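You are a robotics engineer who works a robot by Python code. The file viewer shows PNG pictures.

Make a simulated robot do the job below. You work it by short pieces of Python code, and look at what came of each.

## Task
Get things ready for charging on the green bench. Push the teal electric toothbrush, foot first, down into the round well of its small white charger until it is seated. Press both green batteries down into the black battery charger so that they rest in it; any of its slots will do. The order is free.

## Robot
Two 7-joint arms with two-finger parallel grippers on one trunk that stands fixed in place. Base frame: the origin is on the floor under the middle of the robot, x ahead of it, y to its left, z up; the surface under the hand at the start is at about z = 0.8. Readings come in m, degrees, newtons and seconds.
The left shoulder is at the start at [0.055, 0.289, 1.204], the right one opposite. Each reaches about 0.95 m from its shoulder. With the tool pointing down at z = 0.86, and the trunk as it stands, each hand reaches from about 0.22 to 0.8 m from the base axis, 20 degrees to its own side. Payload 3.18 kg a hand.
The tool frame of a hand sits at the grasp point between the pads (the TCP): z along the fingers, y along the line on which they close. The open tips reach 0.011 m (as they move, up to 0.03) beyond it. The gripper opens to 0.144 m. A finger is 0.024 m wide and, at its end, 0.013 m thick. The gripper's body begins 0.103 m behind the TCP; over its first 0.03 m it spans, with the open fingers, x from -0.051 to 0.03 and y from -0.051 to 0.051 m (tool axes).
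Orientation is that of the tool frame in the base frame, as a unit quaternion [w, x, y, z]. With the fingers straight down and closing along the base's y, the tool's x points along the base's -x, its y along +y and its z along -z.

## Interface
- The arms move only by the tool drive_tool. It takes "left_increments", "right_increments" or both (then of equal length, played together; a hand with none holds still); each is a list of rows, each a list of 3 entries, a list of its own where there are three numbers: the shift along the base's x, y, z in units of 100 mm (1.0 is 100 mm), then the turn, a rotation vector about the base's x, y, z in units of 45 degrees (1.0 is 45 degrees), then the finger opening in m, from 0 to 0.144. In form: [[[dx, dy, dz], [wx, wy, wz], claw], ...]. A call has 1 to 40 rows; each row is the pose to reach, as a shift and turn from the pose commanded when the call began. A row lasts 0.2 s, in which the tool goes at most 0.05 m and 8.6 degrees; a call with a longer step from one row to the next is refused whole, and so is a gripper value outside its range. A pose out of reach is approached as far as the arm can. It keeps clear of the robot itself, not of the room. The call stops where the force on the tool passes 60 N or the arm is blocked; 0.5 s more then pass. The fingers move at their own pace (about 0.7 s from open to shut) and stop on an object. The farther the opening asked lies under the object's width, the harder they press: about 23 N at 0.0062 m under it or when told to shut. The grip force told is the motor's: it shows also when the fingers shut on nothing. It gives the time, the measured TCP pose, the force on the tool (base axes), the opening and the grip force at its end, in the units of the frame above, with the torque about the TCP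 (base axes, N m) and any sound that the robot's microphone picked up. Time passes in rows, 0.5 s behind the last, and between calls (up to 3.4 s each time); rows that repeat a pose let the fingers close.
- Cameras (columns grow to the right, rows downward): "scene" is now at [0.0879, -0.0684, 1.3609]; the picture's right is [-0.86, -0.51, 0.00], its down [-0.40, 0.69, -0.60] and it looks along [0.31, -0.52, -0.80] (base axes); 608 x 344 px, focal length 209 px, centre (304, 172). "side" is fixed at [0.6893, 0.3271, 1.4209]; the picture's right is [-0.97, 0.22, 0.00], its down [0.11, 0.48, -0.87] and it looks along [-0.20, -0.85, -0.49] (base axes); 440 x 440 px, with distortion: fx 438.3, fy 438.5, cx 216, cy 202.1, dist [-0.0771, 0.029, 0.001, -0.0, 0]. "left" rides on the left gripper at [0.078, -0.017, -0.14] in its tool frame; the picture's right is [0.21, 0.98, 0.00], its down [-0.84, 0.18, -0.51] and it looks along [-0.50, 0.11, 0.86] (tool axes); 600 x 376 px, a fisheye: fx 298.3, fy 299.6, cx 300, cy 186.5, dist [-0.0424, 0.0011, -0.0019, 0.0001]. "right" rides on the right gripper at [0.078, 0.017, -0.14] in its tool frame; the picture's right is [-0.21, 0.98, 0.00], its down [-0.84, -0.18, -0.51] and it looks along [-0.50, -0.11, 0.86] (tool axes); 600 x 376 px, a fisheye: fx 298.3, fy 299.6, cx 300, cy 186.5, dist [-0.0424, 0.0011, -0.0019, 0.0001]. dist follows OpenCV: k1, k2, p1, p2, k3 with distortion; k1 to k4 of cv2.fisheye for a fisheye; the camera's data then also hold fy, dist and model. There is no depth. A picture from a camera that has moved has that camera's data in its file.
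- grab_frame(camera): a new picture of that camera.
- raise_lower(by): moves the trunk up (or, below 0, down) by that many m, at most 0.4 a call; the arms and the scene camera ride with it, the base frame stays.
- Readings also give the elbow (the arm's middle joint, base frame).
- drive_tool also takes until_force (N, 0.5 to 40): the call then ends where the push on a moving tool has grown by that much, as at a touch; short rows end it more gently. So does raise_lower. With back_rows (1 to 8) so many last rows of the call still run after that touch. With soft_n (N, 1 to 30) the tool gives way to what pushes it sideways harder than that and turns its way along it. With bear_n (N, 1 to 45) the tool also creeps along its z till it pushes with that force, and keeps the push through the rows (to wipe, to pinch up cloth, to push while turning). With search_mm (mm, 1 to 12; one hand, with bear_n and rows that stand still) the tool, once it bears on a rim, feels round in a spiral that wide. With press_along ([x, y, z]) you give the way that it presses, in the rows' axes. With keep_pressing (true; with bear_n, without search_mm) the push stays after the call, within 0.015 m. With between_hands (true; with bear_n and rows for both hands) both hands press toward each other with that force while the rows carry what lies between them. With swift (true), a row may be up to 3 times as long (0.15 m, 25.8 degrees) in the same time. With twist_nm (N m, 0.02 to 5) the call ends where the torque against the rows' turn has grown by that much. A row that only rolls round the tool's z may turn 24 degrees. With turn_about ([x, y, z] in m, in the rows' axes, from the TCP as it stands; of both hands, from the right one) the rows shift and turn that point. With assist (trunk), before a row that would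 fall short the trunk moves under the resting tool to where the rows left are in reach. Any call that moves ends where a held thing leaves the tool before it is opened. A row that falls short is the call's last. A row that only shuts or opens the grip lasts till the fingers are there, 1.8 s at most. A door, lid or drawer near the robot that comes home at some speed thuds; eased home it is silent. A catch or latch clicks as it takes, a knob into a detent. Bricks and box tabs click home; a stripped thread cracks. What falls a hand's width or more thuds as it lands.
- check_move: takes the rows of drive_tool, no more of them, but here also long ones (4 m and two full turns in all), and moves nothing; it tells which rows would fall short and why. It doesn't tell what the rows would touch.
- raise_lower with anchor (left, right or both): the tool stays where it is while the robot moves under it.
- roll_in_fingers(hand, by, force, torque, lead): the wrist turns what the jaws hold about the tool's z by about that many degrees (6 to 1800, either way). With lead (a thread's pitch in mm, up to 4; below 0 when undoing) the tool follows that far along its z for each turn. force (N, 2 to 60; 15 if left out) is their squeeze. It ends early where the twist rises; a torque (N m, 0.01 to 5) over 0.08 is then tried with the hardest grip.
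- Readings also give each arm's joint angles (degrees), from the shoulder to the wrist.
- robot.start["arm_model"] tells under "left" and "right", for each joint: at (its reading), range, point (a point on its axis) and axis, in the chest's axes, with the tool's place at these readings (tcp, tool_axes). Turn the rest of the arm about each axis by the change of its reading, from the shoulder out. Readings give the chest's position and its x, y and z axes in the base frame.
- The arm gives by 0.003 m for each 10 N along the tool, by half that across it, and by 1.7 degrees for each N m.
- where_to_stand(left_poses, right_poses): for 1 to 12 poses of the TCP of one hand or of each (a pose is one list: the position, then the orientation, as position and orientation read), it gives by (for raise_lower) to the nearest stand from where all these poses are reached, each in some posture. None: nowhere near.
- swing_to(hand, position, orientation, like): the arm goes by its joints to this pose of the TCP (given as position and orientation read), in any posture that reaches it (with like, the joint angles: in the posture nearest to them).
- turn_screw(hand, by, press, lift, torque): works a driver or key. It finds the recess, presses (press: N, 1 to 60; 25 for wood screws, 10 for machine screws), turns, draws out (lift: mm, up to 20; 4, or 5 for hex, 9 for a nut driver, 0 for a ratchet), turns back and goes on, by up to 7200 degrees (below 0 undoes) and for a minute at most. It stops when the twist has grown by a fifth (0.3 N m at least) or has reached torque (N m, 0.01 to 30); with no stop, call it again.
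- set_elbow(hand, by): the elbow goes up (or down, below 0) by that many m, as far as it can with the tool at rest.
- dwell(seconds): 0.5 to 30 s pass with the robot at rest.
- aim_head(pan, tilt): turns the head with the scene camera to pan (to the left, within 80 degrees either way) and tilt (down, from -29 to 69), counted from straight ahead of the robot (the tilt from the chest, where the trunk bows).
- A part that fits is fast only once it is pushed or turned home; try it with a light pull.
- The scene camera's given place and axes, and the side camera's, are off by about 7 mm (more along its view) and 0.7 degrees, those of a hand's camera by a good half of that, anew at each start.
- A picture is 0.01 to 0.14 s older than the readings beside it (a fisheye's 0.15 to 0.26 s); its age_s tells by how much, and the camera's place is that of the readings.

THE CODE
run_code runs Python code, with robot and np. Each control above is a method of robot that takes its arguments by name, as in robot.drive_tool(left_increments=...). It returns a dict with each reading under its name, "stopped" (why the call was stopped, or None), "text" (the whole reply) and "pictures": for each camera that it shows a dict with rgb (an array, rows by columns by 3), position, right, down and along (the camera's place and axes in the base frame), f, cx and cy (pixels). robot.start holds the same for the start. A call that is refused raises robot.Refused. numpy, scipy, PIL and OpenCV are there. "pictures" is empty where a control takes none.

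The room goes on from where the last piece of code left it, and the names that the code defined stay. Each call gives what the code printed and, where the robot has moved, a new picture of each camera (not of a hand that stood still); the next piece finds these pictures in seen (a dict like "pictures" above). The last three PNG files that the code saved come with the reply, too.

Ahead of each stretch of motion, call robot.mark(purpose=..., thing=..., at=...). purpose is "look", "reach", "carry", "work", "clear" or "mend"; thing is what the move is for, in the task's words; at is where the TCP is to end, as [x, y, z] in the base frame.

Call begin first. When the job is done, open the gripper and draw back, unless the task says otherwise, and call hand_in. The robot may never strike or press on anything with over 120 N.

Request:
begin()

```text
The code runs in /workdir/runs/start0.
t: 0.0
left_position: [0.4952, -0.0265, 1.1383]
left_orientation: [0.0, -0.002, 1.0, -0.001]
left_ft_force: [0.0, 0.3, 0.1]
left_torque: [-0.03, 0.0, 0.02]
left_gripper_width: 0.1441
left_grasp_force: 0.0
left_joint angles: [116.4, 5.5, -92.9, 81.6, -102.9, 114.0, -141.3]
left_elbow: [0.3867, 0.2923, 1.3535]
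right_position: [0.431, -0.5323, 1.137]
right_orientation: [0.0, 0.0, 1.0, 0.001]
right_ft_force: [0.2, -1.1, -0.2]
right_torque: [-0.02, 0.01, -0.02]
right_gripper_width: 0.1437
right_grasp_force: 0.0
right_joint angles: [96.4, -14.3, 65.7, 103.1, 16.9, 149.9, 26.0]
right_elbow: [0.4123, -0.2235, 1.2475]
trunk travel left (down, up): [-0.284, 0.085]
chest position: [0.0357, -0.0005, 1.2041]
chest axes: [[0.9997, 0.0004, -0.0239], [-0.0004, 1.0, 0.0], [0.0239, 0.0, 0.9997]]
head pan, tilt: [-59.7, 52.8]
at 0 s; pictures: scene, right, left, side
```

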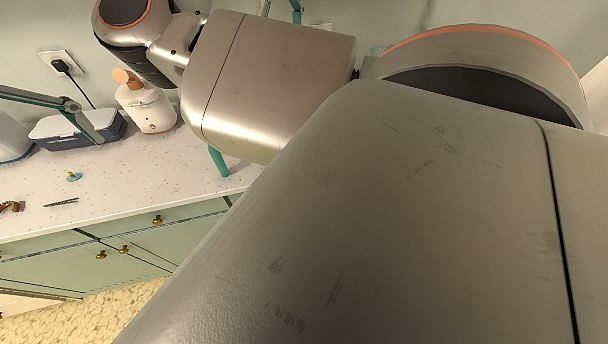

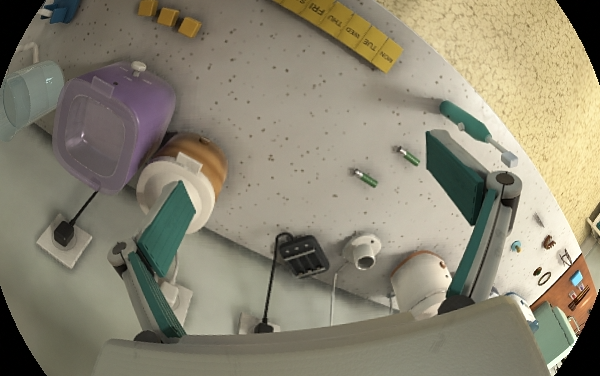

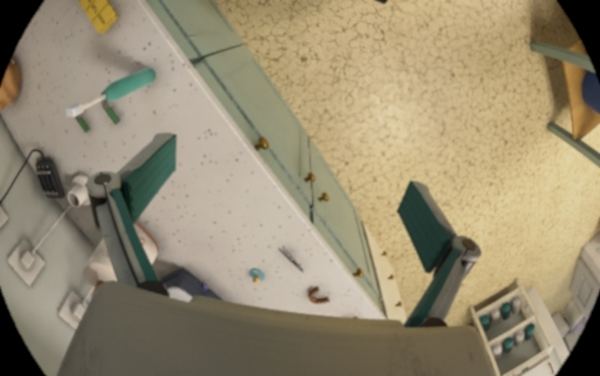

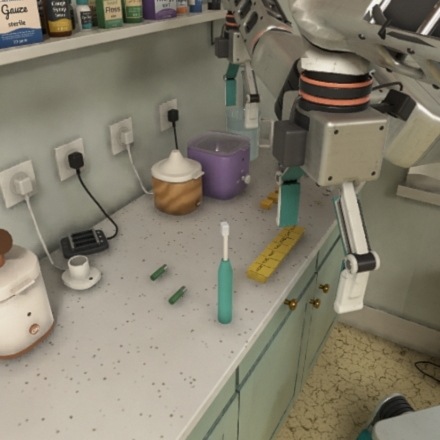

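```python
import cv2, json
from PIL import Image
from scipy.spatial.transform import Rotation as Rot
S=robot.start
print(S.keys())
for k,p in S['pictures'].items():
    print(k,{a:(b if a!='rgb' else b.shape) for a,b in p.items()})
print(S['arm_model'])
def save(p,name,box=None,s=3):
    im=p['rgb'] if isinstance(p,dict) else p
    if box: im=im[box[1]:box[3],box[0]:box[2]]
    im=cv2.resize(im,None,fx=s,fy=s,interpolation=cv2.INTER_CUBIC)
    Image.fromarray(im).save(name)
P0=S['pictures']
save(P0['side'],'side.png',s=3)
save(P0['right'],'right.png',s=2.5)
save(P0['left'],'left.png',s=2.5)
```

```text
dict_keys(['stopped', 'text', 't', 'left_position', 'left_orientation', 'left_ft_force', 'left_torque', 'left_gripper_width', 'left_grasp_force', 'left_joint angles', 'left_elbow', 'right_position', 'right_orientation', 'right_ft_force', 'right_torque', 'right_gripper_width', 'right_grasp_force', 'right_joint angles', 'right_elbow', 'trunk travel left (down, up)', 'chest position', 'chest axes', 'head pan, tilt', 'pictures', 'arm_model'])
scene {'position': array([ 0.0879, -0.0684,  1.3609]), 'right': array([-0.863 , -0.5052,  0.    ]), 'down': array([-0.4024,  0.6875, -0.6046]), 'along': array([ 0.3054, -0.5217, -0.7966]), 'f': 209.3, 'cx': 304.0, 'cy': 172.0, 'age_s': 0.067, 'rgb': (344, 608, 3)}
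right {'position': array([ 0.3531, -0.517 ,  1.277 ]), 'right': array([ 0.2086,  0.978 , -0.0012]), 'down': array([ 0.8437, -0.1794,  0.506 ]), 'along': array([ 0.4946, -0.1066, -0.8625]), 'f': 298.3, 'cx': 300.0, 'cy': 186.5, 'fy': 299.6, 'dist': array([-0.0424,  0.0011, -0.0019,  0.0001]), 'model': 'fisheye', 'age_s': 0.189, 'rgb': (376, 600, 3)}
left {'position': array([ 0.4174, -0.0412,  1.2773]), 'right': array([-0.2112,  0.9774, -0.0024]), 'down': array([0.8427, 0.1833, 0.5062]), 'along': array([ 0.4952,  0.105 , -0.8624]), 'f': 298.3, 'cx': 300.0, 'cy': 186.5, 'fy': 299.6, 'dist': array([-0.0424,  0.0011, -0.0019,  0.0001]), 'model': 'fisheye', 'age_s': 0.223, 'rgb': (376, 600, 3)}
side {'position': array([0.6893, 0.3271, 1.4209]), 'right': array([-0.9745,  0.2244,  0.    ]), 'down': array([ 0.1108,  0.4813, -0.8695]), 'along': array([-0.1952, -0.8473, -0.4939]), 'f': 438.3, 'cx': 216.0, 'cy': 202.1, 'fy': 438.5, 'dist': array([-0.0771,  0.029 ,  0.001 , -0.    ,  0.    ]), 'model': 'radial', 'age_s': 0.072, 'rgb': (440, 440, 3)}
{'left': {'at': [116.38, 5.53, -92.92, 81.56, -102.87, 114.02, -141.3], 'range': [[-66.0, 170.0], [-23.0, 147.0], [-147.0, 147.0], [2.0, 144.0], [-164.0, 164.0], [-164.0, 164.0], [-172.0, 172.0]], 'point': [[0.02, 0.2156, 0.0], [0.02, 0.2886, 0.0], [0.1174, 0.2991, 0.0483], [0.348, 0.2925, 0.1609], [0.4007, 0.1959, 0.1813], [0.4552, -0.0256, 0.1954], [0.4565, -0.0256, 0.1404]], 'axis': [[0.0, -1.0, 0.0], [-0.4443, 0.0, 0.8959], [-0.8917, -0.0963, -0.4423], [0.4394, 0.0508, -0.8969], [-0.2385, 0.9692, -0.062], [0.5271, 0.6785, 0.5117], [-0.0235, 0.0014, 0.9997]], 'slides': [False, False, False, False, False, False, False], 'tcp': [0.4611, -0.0259, -0.0555], 'tool_axes': [[-0.9997, -0.0036, -0.0235], [-0.0036, 1.0, -0.0015], [0.0235, -0.0014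, -0.9997]]}, 'right': {'at': [96.36, -14.28, 65.74, 103.13, 16.95, 149.88, 26.01], 'range': [[-66.0, 170.0], [-23.0, 147.0], [-147.0, 147.0], [2.0, 144.0], [-164.0, 164.0], [-164.0, 164.0], [-172.0, 172.0]], 'point': [[0.02, -0.2157, 0.0], [0.02, -0.2886, 0.0], [0.1252, -0.2617, 0.0117], [0.3762, -0.2264, 0.0526], [0.4019, -0.3237, 0.1017], [0.3915, -0.5331, 0.1925], [0.3928, -0.5331, 0.1376]], 'axis': [[0.0, -1.0, 0.0], [0.1108, 0.0, -0.9938], [0.9631, 0.2467, 0.1073], [0.2017, -0.3982, -0.8948], [-0.0454, -0.9164, 0.3976], [0.3913, -0.7782, -0.4912], [0.0231, -0.0001, -0.9997]], 'slides': [False, False, False, False, False, False, False], 'tcp': [0.3973, -0.5332, -0.0584], 'tool_axes': [[-0.9997, -0.0002, -0.0231], [-0.0002, 1.0, -0.0001], [0.0231, -0.0001, -0.9997]]}}
at 0 s; pictures: side.png, right.png, left.png
```

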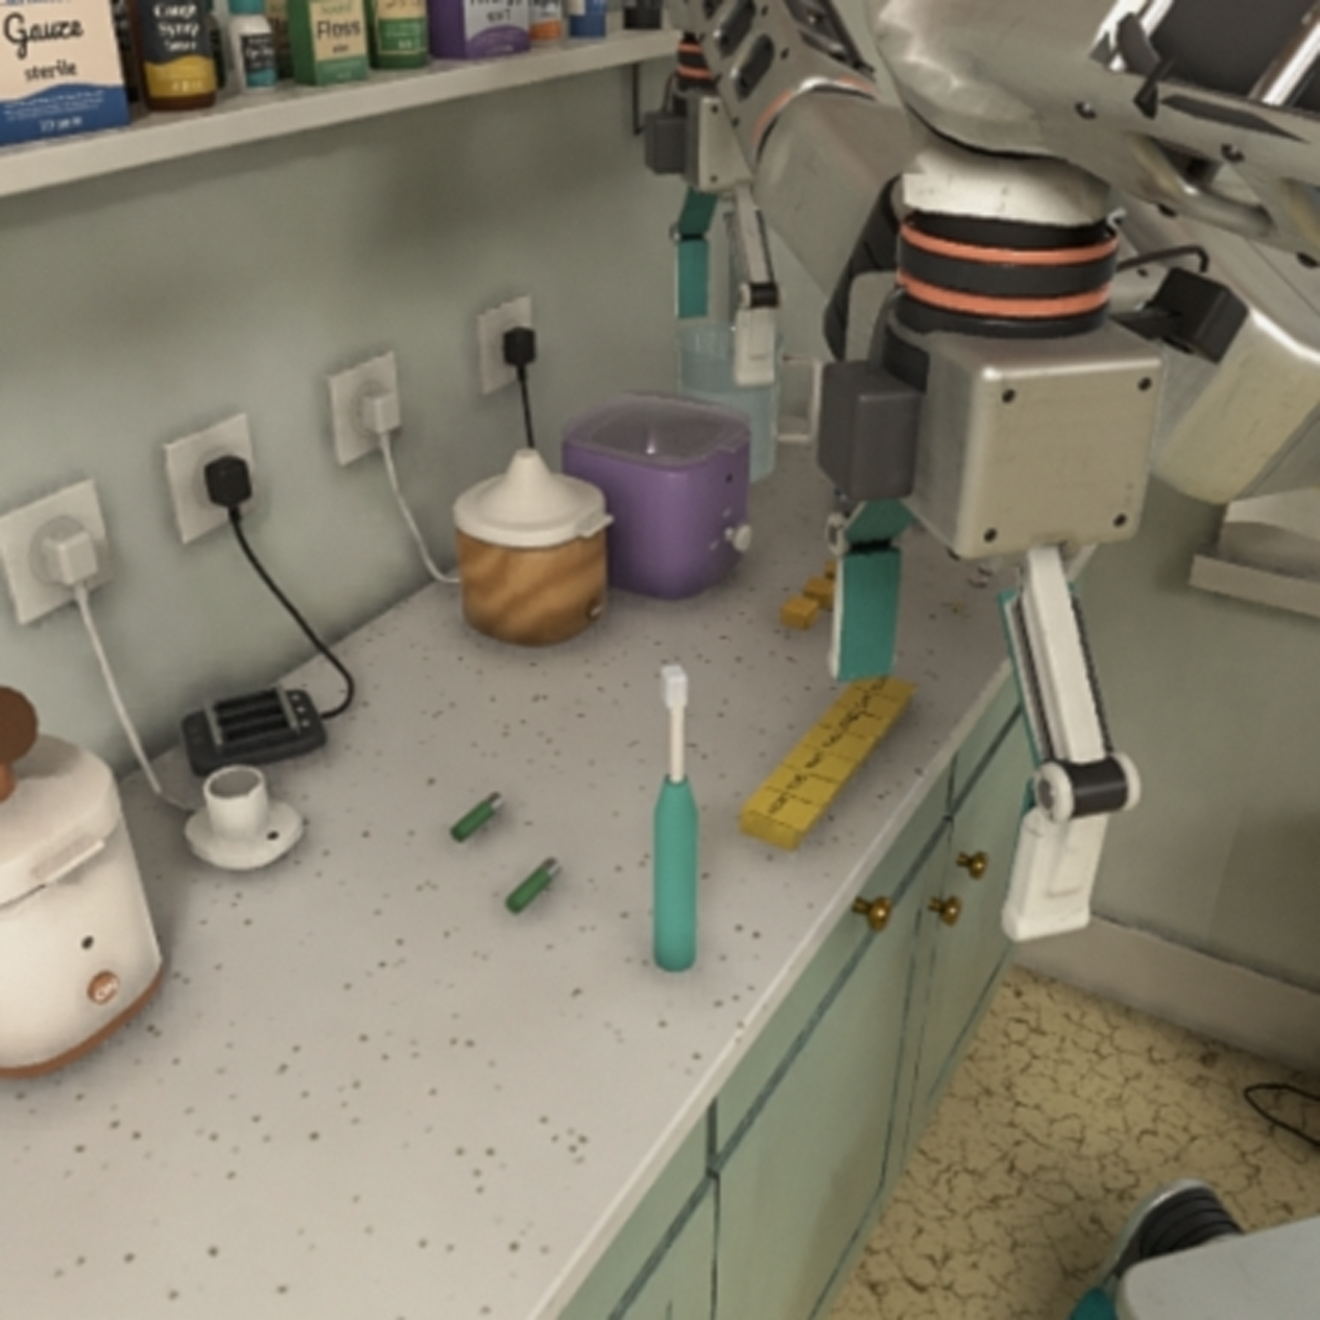

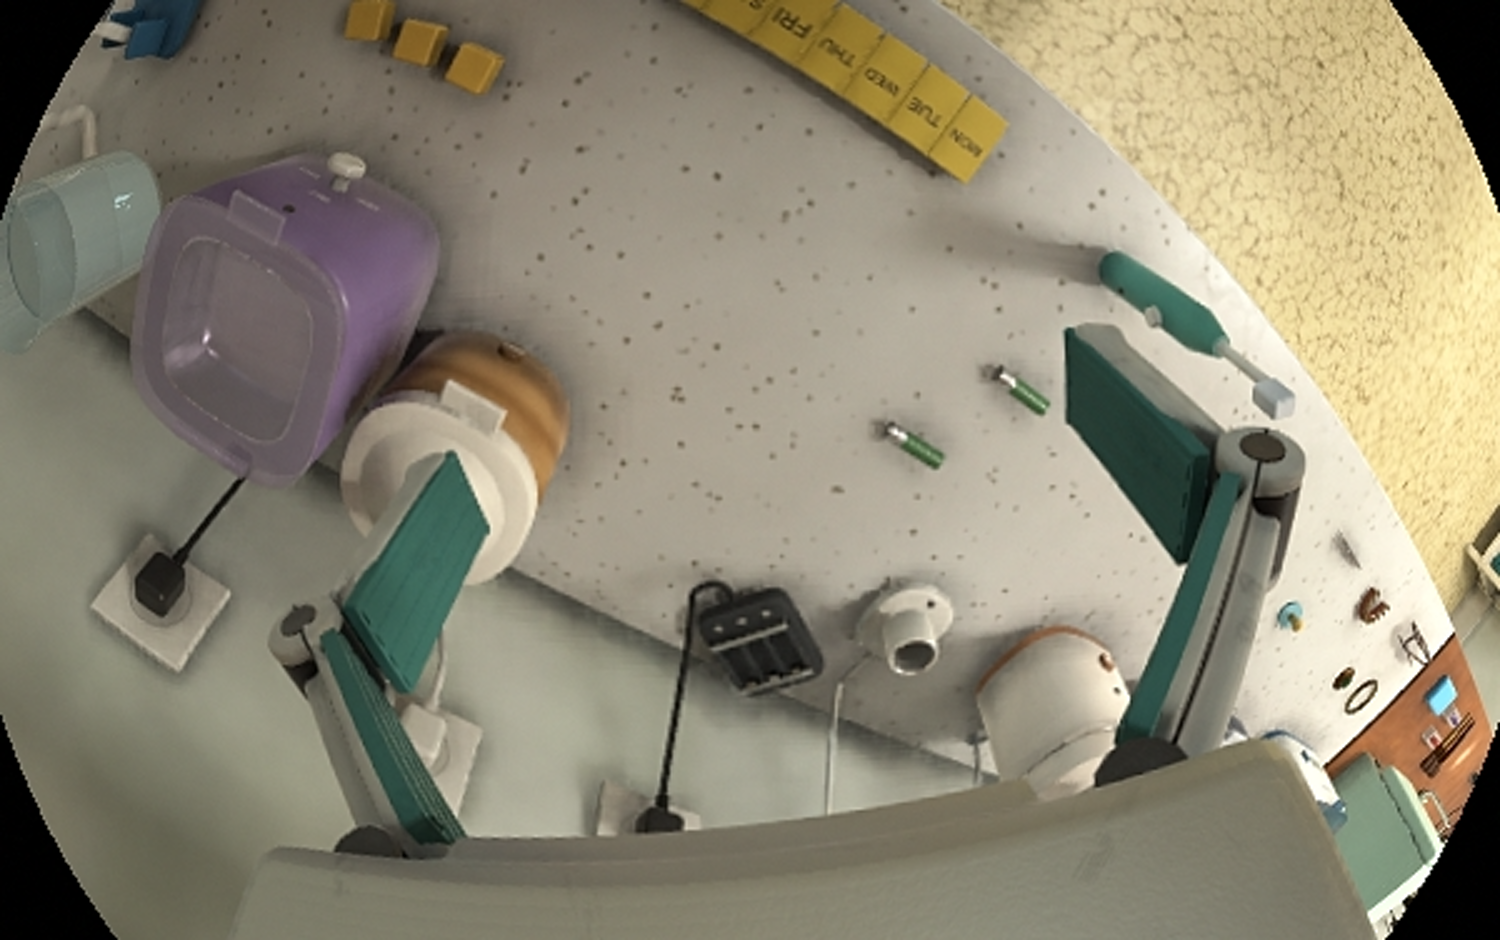

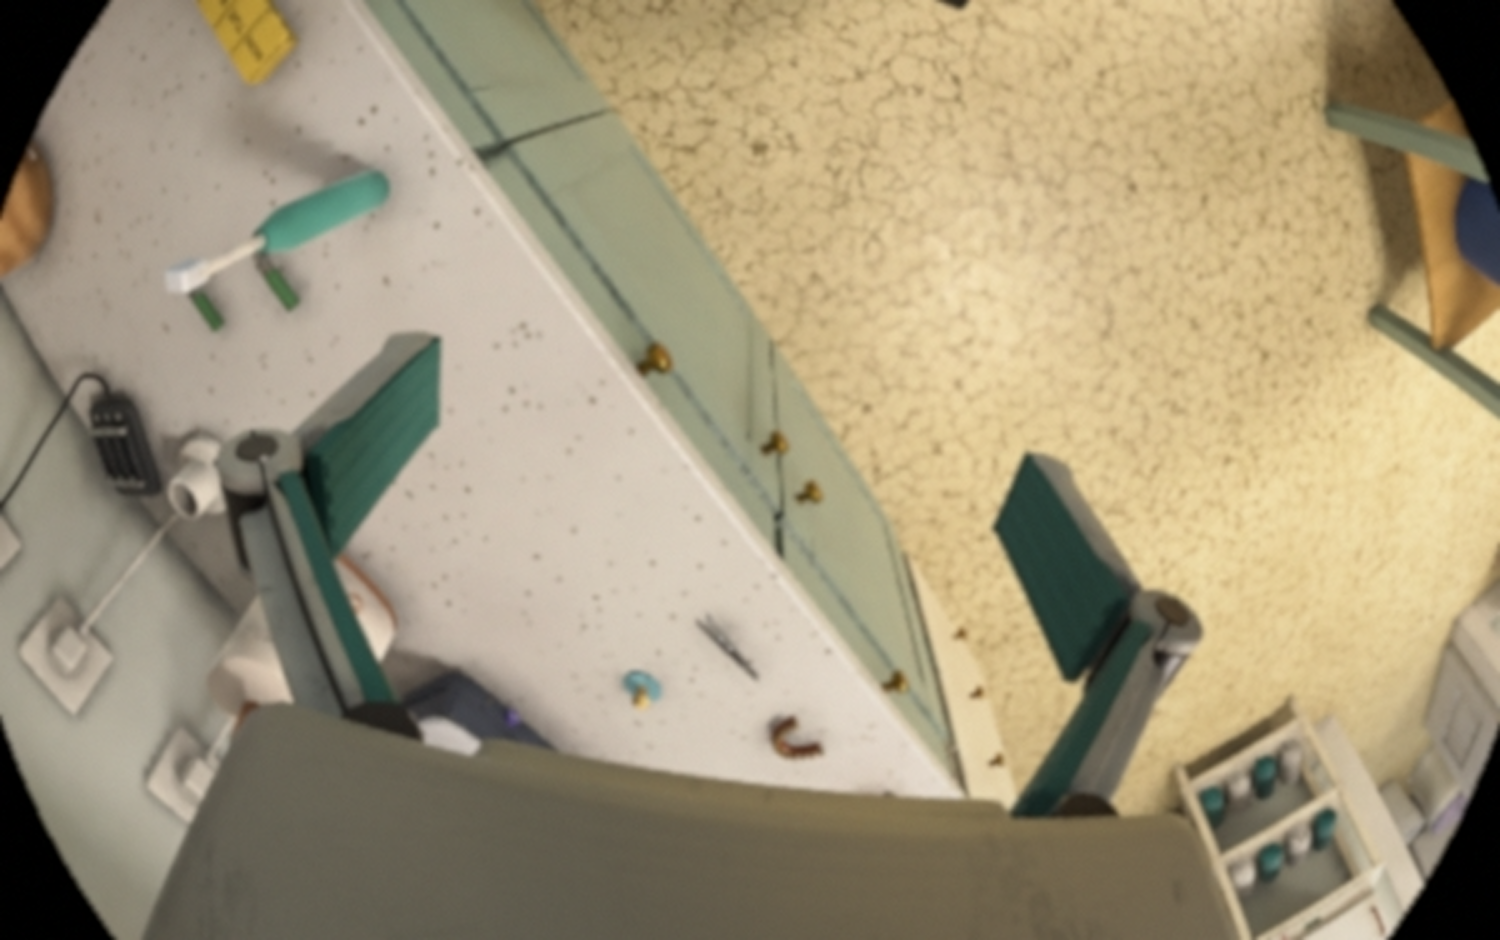

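```python
np.set_printoptions(precision=4,suppress=True,linewidth=150)
def Kof(p): return np.array([[p['f'],0,p['cx']],[0,p.get('fy',p['f']),p['cy']],[0,0,1.]])
def Rof(p): return np.array([p['right'],p['down'],p['along']]).T
def ray(p,u,v):
    K=Kof(p); pt=np.array([[[u,v]]],float)
    m=p.get('model')
    if m=='fisheye': x,y=cv2.fisheye.undistortPoints(pt,K,np.array(p['dist'],float))[0,0]
    elif m=='radial': x,y=cv2.undistortPoints(pt,K,np.array(p['dist'],float))[0,0]
    else: x,y=(u-p['cx'])/p['f'],(v-p['cy'])/p['f']
    d=Rof(p)@np.array([x,y,1.]); return np.array(p['position']),d/np.linalg.norm(d)
def proj(p,X):
    X=np.atleast_2d(np.array(X,float)); c=(X-p['position'])@Rof(p)
    m=p.get('model');K=Kof(p)
    if m=='fisheye':
        r=np.hypot(c[:,0],c[:,1]);th=np.arctan2(r,c[:,2]);k=p['dist']
        td=th*(1+k[0]*th**2+k[1]*th**4+k[2]*th**6+k[3]*th**8)
        s=td/np.maximum(r,1e-12)
        o=np.c_[K[0,0]*c[:,0]*s+K[0,2],K[1,1]*c[:,1]*s+K[1,2]]
    elif m=='radial': o=cv2.projectPoints(c,np.zeros(3),np.zeros(3),K,np.array(p['dist'],float))[0][:,0]
    else: o=np.c_[K[0,0]*c[:,0]/c[:,2]+K[0,2],K[1,1]*c[:,1]/c[:,2]+K[1,2]]
    return o
def onz(p,u,v,z):
    o,d=ray(p,u,v); return o+d*(z-o[2])/d[2]
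def tri(*obs):
    A=np.zeros((3,3));b=np.zeros(3)
    rs=[ray(*o) for o in obs]
    for o,d in rs:
        M=np.eye(3)-np.outer(d,d);A+=M;b+=M@o
    X=np.linalg.solve(A,b)
    return X,[round(float(np.linalg.norm(np.cross(X-o,d)))*1000,1) for o,d in rs]
def crop(p,name,box,s=8,pts=None,grid=10):
    im=(p['rgb'] if isinstance(p,dict) else p)[box[1]:box[3],box[0]:box[2]]
    im=cv2.resize(im,None,fx=s,fy=s,interpolation=cv2.INTER_CUBIC).copy()
    if grid:
        for u in range(-(-box[0]//grid)*grid,box[2],grid):
            x=int((u-box[0]+.5)*s);cv2.line(im,(x,0),(x,8),(255,0,0),1);cv2.putText(im,str(u),(x-12,20),0,.4,(255,0,0),1)
        for v in range(-(-box[1]//grid)*grid,box[3],grid):
            y=int((v-box[1]+.5)*s);cv2.line(im,(0,y),(8,y),(255,0,0),1);cv2.putText(im,str(v),(10,y+4),0,.4,(255,0,0),1)
    if pts is not None:
        for u,v in pts:
            cv2.circle(im,(int(round((u-box[0]+.5)*s-.5)),int(round((v-box[1]+.5)*s-.5))),2,(255,0,255),-1)
    Image.fromarray(im).save(name)
crop(P0['side'],'a.png',(50,210,250,335),7)
crop(P0['right'],'b.png',(265,130,435,290),7)
crop(P0['right'],'c.png',(420,85,530,180),9)
s,r,l=P0['side'],P0['right'],P0['left']
def q3(x,y): return (x/3-1/3,y/3-1/3)
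def q25(x,y): return (x/2.5-.3,y/2.5-.3)
print('head',tri((s,*q3(674,688)),(r,*q25(1273,398)),(l,*q25(185,277))))
print('neck',tri((s,*q3(677,780)),(r,*q25(1222,347)),(l,*q25(263,240))))
print('well',tri((s,*q3(235,783)),(r,*q25(913,656)),(l,*q25(184,499))))
print('b1',tri((s,*q3(476,817)),(r,*q25(913,445))))
print('b2',tri((s,*q3(532,885)),(r,*q25(1020,390)),(l,*q25(277,282))))
print('pill',tri((s,*q3(742,820)),(r,*q25(968,182)),(l,*q25(250,82))))
```

```text
head (array([ 0.5283, -0.2914,  1.0049]), [3.6, 4.1, 1.8])
neck (array([ 0.5275, -0.285 ,  0.9426]), [3.5, 3.8, 1.0])
well (array([ 0.8079, -0.4789,  0.8454]), [3.4, 3.0, 4.2])
b1 (array([ 0.6381, -0.4554,  0.7989]), [4.0, 4.0])
b2 (array([ 0.6073, -0.3714,  0.802 ]), [4.7, 4.9, 2.9])
pill (array([ 0.4482, -0.3981,  0.8125]), [4.7, 5.4, 3.9])
at 0 s; pictures: a.png, b.png, c.png
```

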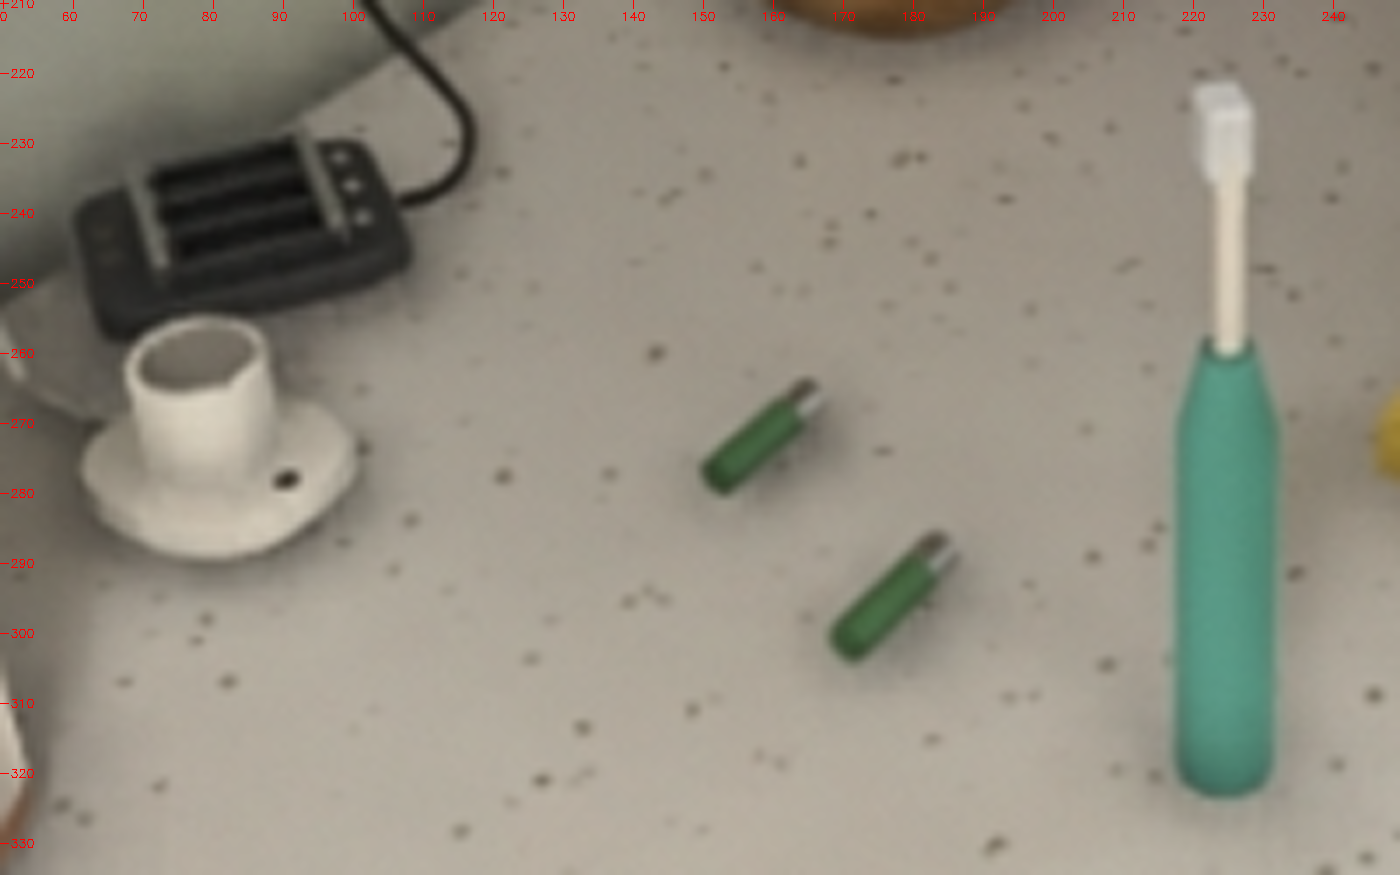

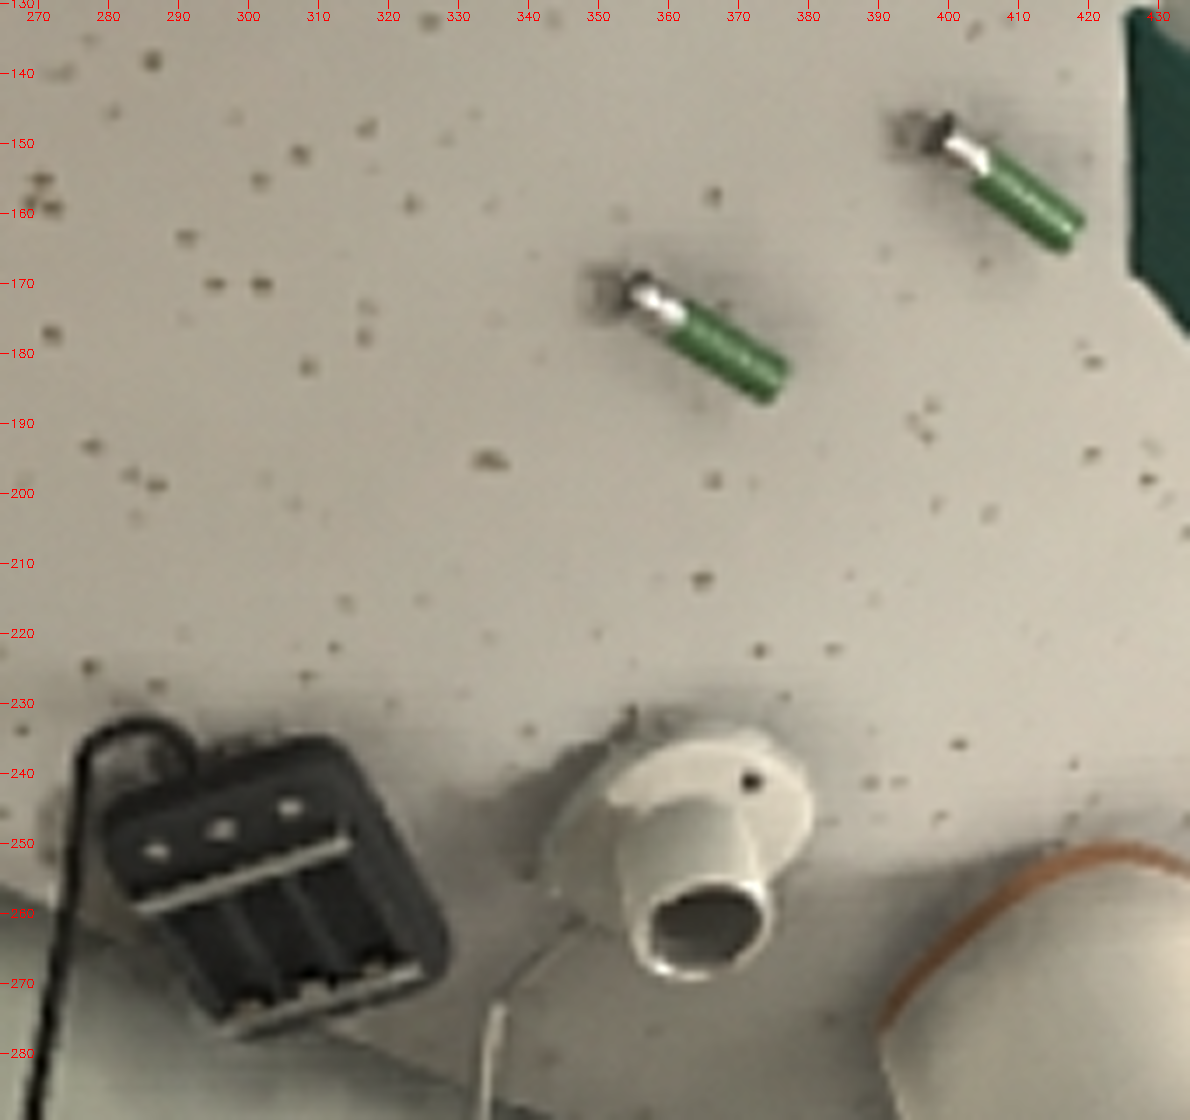

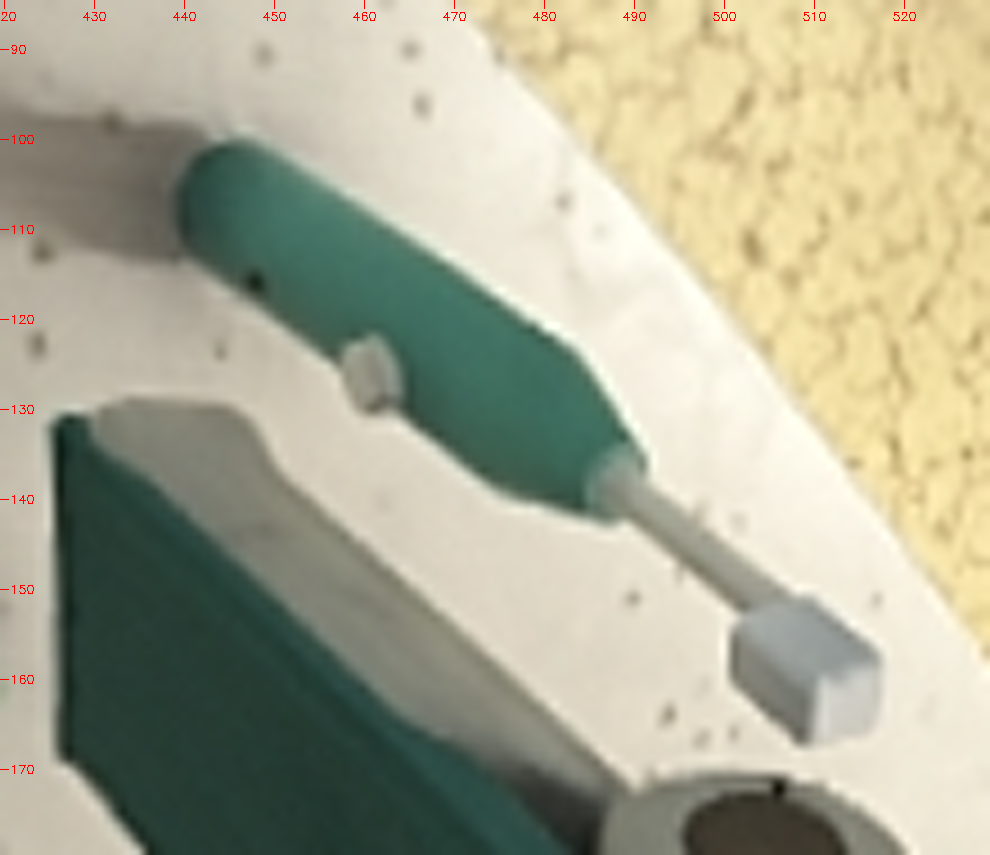

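```python
def ortho(p,z,x0,x1,y0,y1,res):
    # image: columns -> -y (right), rows -> -x (down)
    xs=np.arange(x1,x0,-res);ys=np.arange(y1,y0,-res)
    X,Y=np.meshgrid(xs,ys,indexing='ij')
    uv=proj(p,np.c_[X.ravel(),Y.ravel(),np.full(X.size,z)]).reshape(X.shape+(2,)).astype(np.float32)
    return cv2.remap(p['rgb'],uv[...,0],uv[...,1],cv2.INTER_CUBIC)
def gridded(im,x0,x1,y0,y1,res,step):
    im=im.copy()
    for x in np.arange(np.ceil(x0/step)*step,x1,step):
        v=int(round((x1-x)/res));cv2.line(im,(0,v),(12,v),(255,0,0),1);cv2.putText(im,'%.3f'%x,(14,v+4),0,.38,(255,0,0),1)
    for y in np.arange(np.ceil(y0/step)*step,y1,step):
        u=int(round((y1-y)/res));cv2.line(im,(u,0),(u,12),(255,0,0),1);cv2.putText(im,'%.3f'%y,(u-20,24),0,.38,(255,0,0),1)
    for x in np.arange(np.ceil(x0/step)*step,x1,step):
        for y in np.arange(np.ceil(y0/step)*step,y1,step):
            cv2.circle(im,(int(round((y1-y)/res)),int(round((x1-x)/res))),1,(255,0,0),-1)
    return im
B=(0.2,1.1,-0.9,0.0,0.001)
for n in ['side','right','left']:
    Image.fromarray(gridded(ortho(P0[n],0.795,*B),*B,0.1)).save('o_%s.png'%n)
def quat(R): 
    q=Rot.from_matrix(R).as_quat();return [q[3],q[0],q[1],q[2]]
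def Rq(q): return Rot.from_quat([q[1],q[2],q[3],q[0]]).as_matrix()
D=[0,0,1,0]
for pos in [[0.808,-0.479,0.93],[0.81,-0.59,0.82],[0.64,-0.455,0.81],[0.81,-0.59,0.88]]:
    print(pos,robot.where_to_stand(right_poses=[pos+D])['text'])
```

```text
[0.808, -0.479, 0.93] by: None
[0.81, -0.59, 0.82] by: None
[0.64, -0.455, 0.81] by: -0.2
[0.81, -0.59, 0.88] by: None
at 0 s; pictures: scene, side, o_side.png, o_right.png, o_left.png
```

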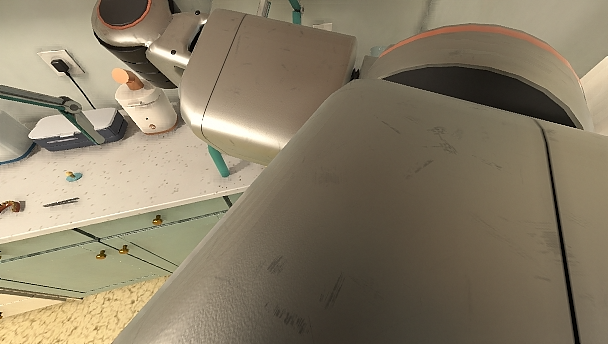

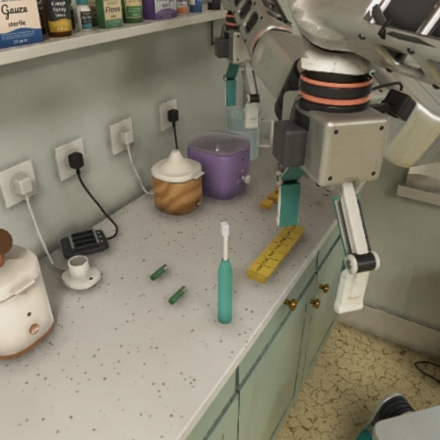

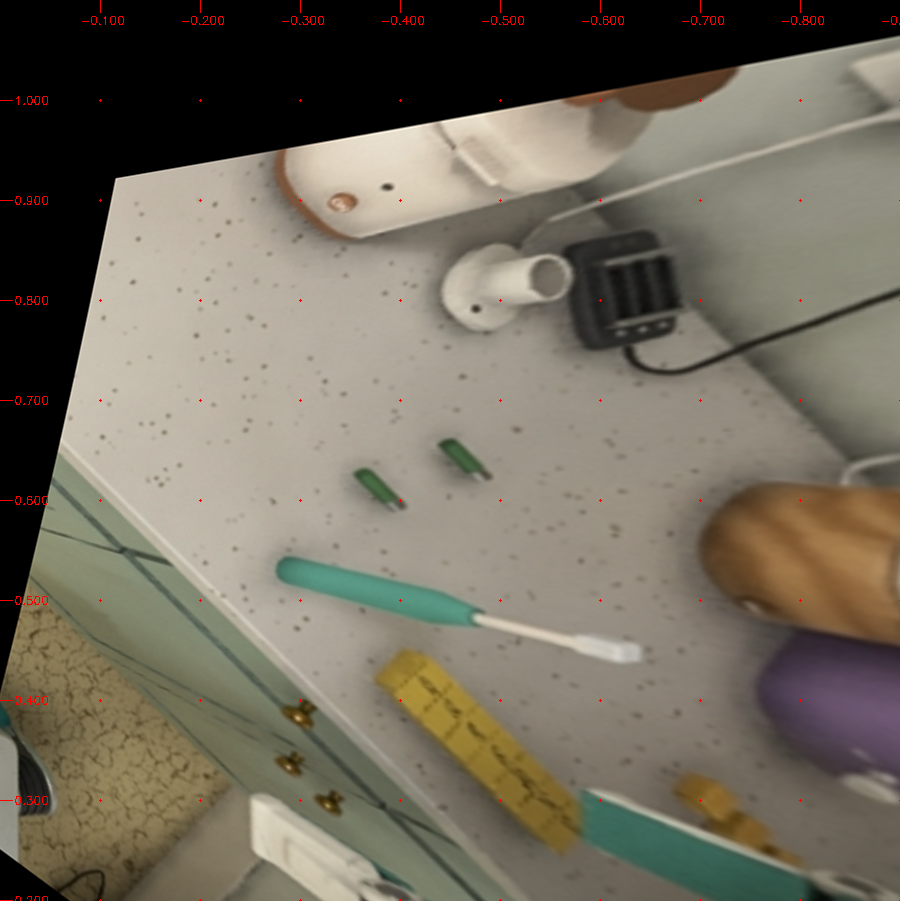

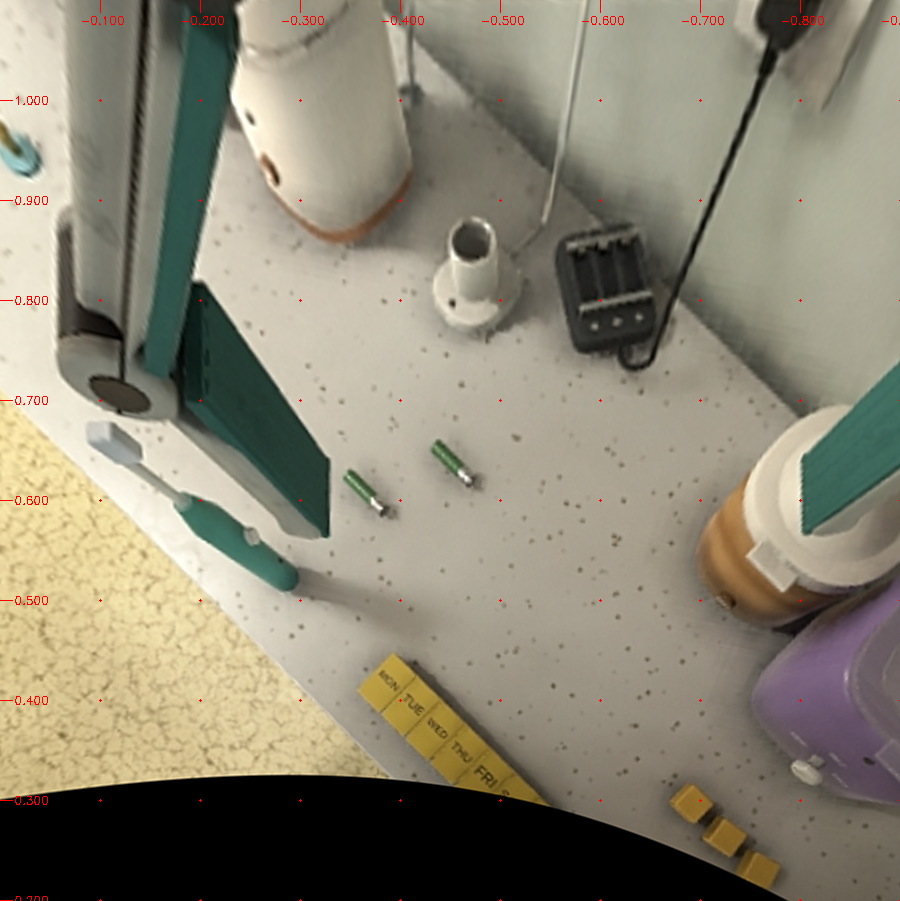

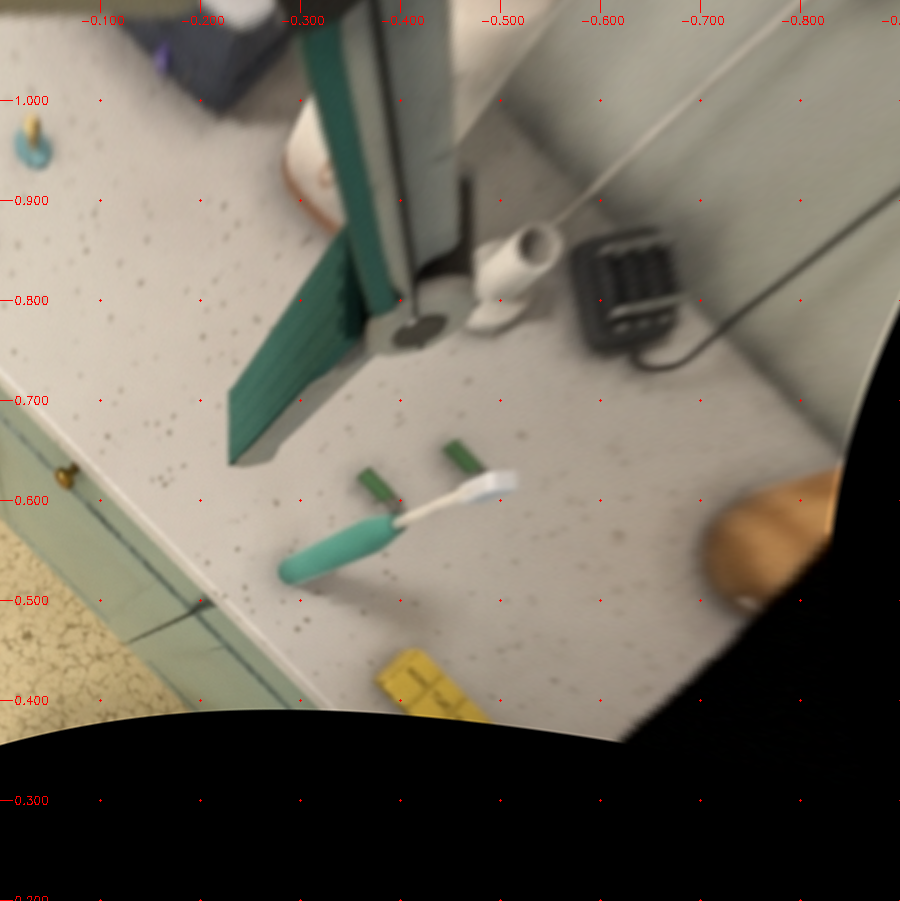

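```python
Rdown=np.diag([-1.,1,-1])
def Rtool(yaw,tilt,roll=0):
    # fingers lean 'tilt' deg from straight down toward azimuth yaw; camera on the near (robot) side when flip=False
    return Rot.from_euler('z',yaw,degrees=True).as_matrix()@Rot.from_euler('x',roll,degrees=True).as_matrix()@Rot.from_euler('y',-tilt,degrees=True).as_matrix()@Rdown
FL=np.diag([-1.,-1,1])
print(Rtool(0,30))
for fl in [0,1]:
  for t in [10,20,25,30,35,40,50,60]:
    R=Rtool(11,t)@(FL if fl else np.eye(3))
    print('bat',fl,t,robot.where_to_stand(right_poses=[[0.80,-0.60,0.825]+quat(R),[0.80,-0.60,0.86]+quat(R)])['text'])
for fl in [0,1]:
  for t in [30,45,60,75,90]:
    R=Rtool(-15,t)@(FL if fl else np.eye(3))
    print('brush',fl,t,robot.where_to_stand(right_poses=[[0.808,-0.479,0.90]+quat(R),[0.808,-0.479,0.97]+quat(R)])['text'])
```

```text
[[-0.866  0.     0.5  ]
 [ 0.     1.     0.   ]
 [-0.5    0.    -0.866]]
bat 0 10 by: None
bat 0 20 by: -0.2
bat 0 25 by: -0.2
bat 0 30 by: -0.2
bat 0 35 by: -0.2
bat 0 40 by: -0.2
bat 0 50 by: -0.2
bat 0 60 by: -0.2
bat 1 10 by: None
bat 1 20 by: -0.2
bat 1 25 by: -0.2
bat 1 30 by: -0.2
bat 1 35 by: -0.2
bat 1 40 by: -0.2
bat 1 50 by: -0.2
bat 1 60 by: -0.2
brush 0 30 by: -0.2
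brush 0 45 by: -0.1
brush 0 60 by: -0.1
brush 0 75 by: -0.1
brush 0 90 by: -0.1
brush 1 30 by: -0.2
brush 1 45 by: -0.1
brush 1 60 by: -0.1
brush 1 75 by: -0.1
brush 1 90 by: -0.1
at 0 s; pictures: scene, side
```

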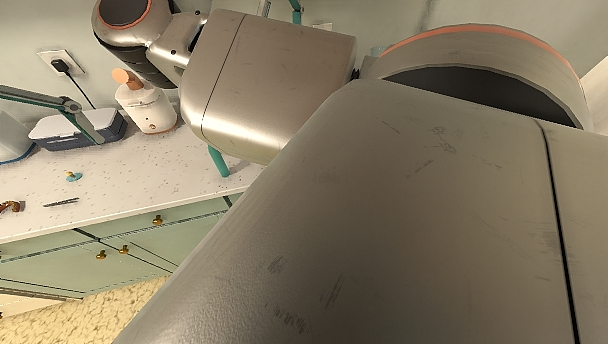

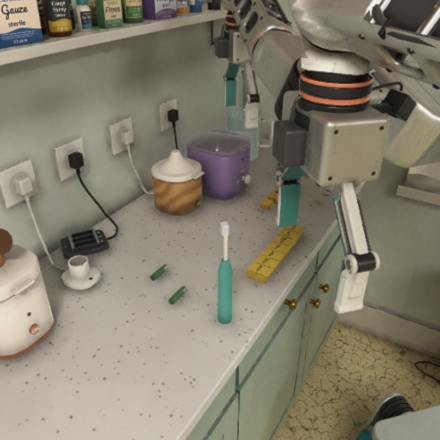

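```python
from scipy import ndimage as ndi
from scipy.optimize import least_squares
from scipy.spatial import cKDTree
def blobs(p,z=0.795,thr=0.035):
    rgb=p['rgb'].astype(np.float32);g=np.log(rgb.mean(2)+5)
    out=[]
    sig=[0.9,1.3,1.9,2.7,3.8]
    L=np.array([ndi.gaussian_laplace(g,s_)*s_*s_ for s_ in sig])
    mx=ndi.maximum_filter(L,size=(5,5,5))
    for k,v,u in zip(*np.nonzero((L==mx)&(L>thr))):
        s_=sig[k];rr=int(np.ceil(3*s_))+1
        if u<rr+1 or v<rr+1 or u>=g.shape[1]-rr-1 or v>=g.shape[0]-rr-1: continue
        a=np.linspace(0,2*np.pi,20,endpoint=False)
        ring=rgb[np.round(v+rr*np.sin(a)).astype(int),np.round(u+rr*np.cos(a)).astype(int)]
        m=ring.mean(1)
        if m.std()/max(m.mean(),1)>0.05 or m.mean()<70: continue
        c=ring.mean(0)
        if not(c[0]>=c[1]*0.99 and c[2]>0.76*c[0]): continue
        l=L[k]
        du=0.5*(l[v,u-1]-l[v,u+1])/(l[v,u-1]-2*l[v,u]+l[v,u+1]);dv=0.5*(l[v-1,u]-l[v+1,u])/(l[v-1,u]-2*l[v,u]+l[v+1,u])
        o,d=ray(p,u+du,v+dv)
        if d[2]>-0.3: continue
        X=o+d*(z-o[2])/d[2]
        if not(0.74<X[0]-X[1]<1.47): continue
        out.append((u+du,v+dv,X[0],X[1],l[v,u]))
    return np.array(out)
BL={n:blobs(P0[n],thr=(0.02 if n=='left' else 0.035)) for n in ['side','right','left']}
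print({n:len(b) for n,b in BL.items()})
im=np.full((900,900,3),255,np.uint8)
for n,c in zip(BL,[(255,0,0),(0,0,255),(0,160,0)]):
    for b in BL[n]: cv2.circle(im,(int((0-b[3])*1000),int((1.1-b[2])*1000)),int(1+b[4]*20),c,1)
Image.fromarray(im).save('a.png')
print(robot.check_move(right_increments=[[[0.5,1,-1],[0,0,1],0.08]]))
```

```text
{'side': 181, 'right': 247, 'left': 139}
{'stopped': None, 'text': "right hand would fall short: row 1 (row 1: the arm would meet the robot's body; short by 0.123 m and 37.0 degrees; another posture of the arm reaches the last pose; with assist the robot looks for a place from which the rows are in reach)", 'right hand would fall short': "row 1 (row 1: the arm would meet the robot's body; short by 0.123 m and 37.0 degrees; another posture of the arm reaches the last pose; with assist the robot looks for a place from which the rows are in reach)", 'pictures': {}}
at 0 s; pictures: scene, side, a.png
```

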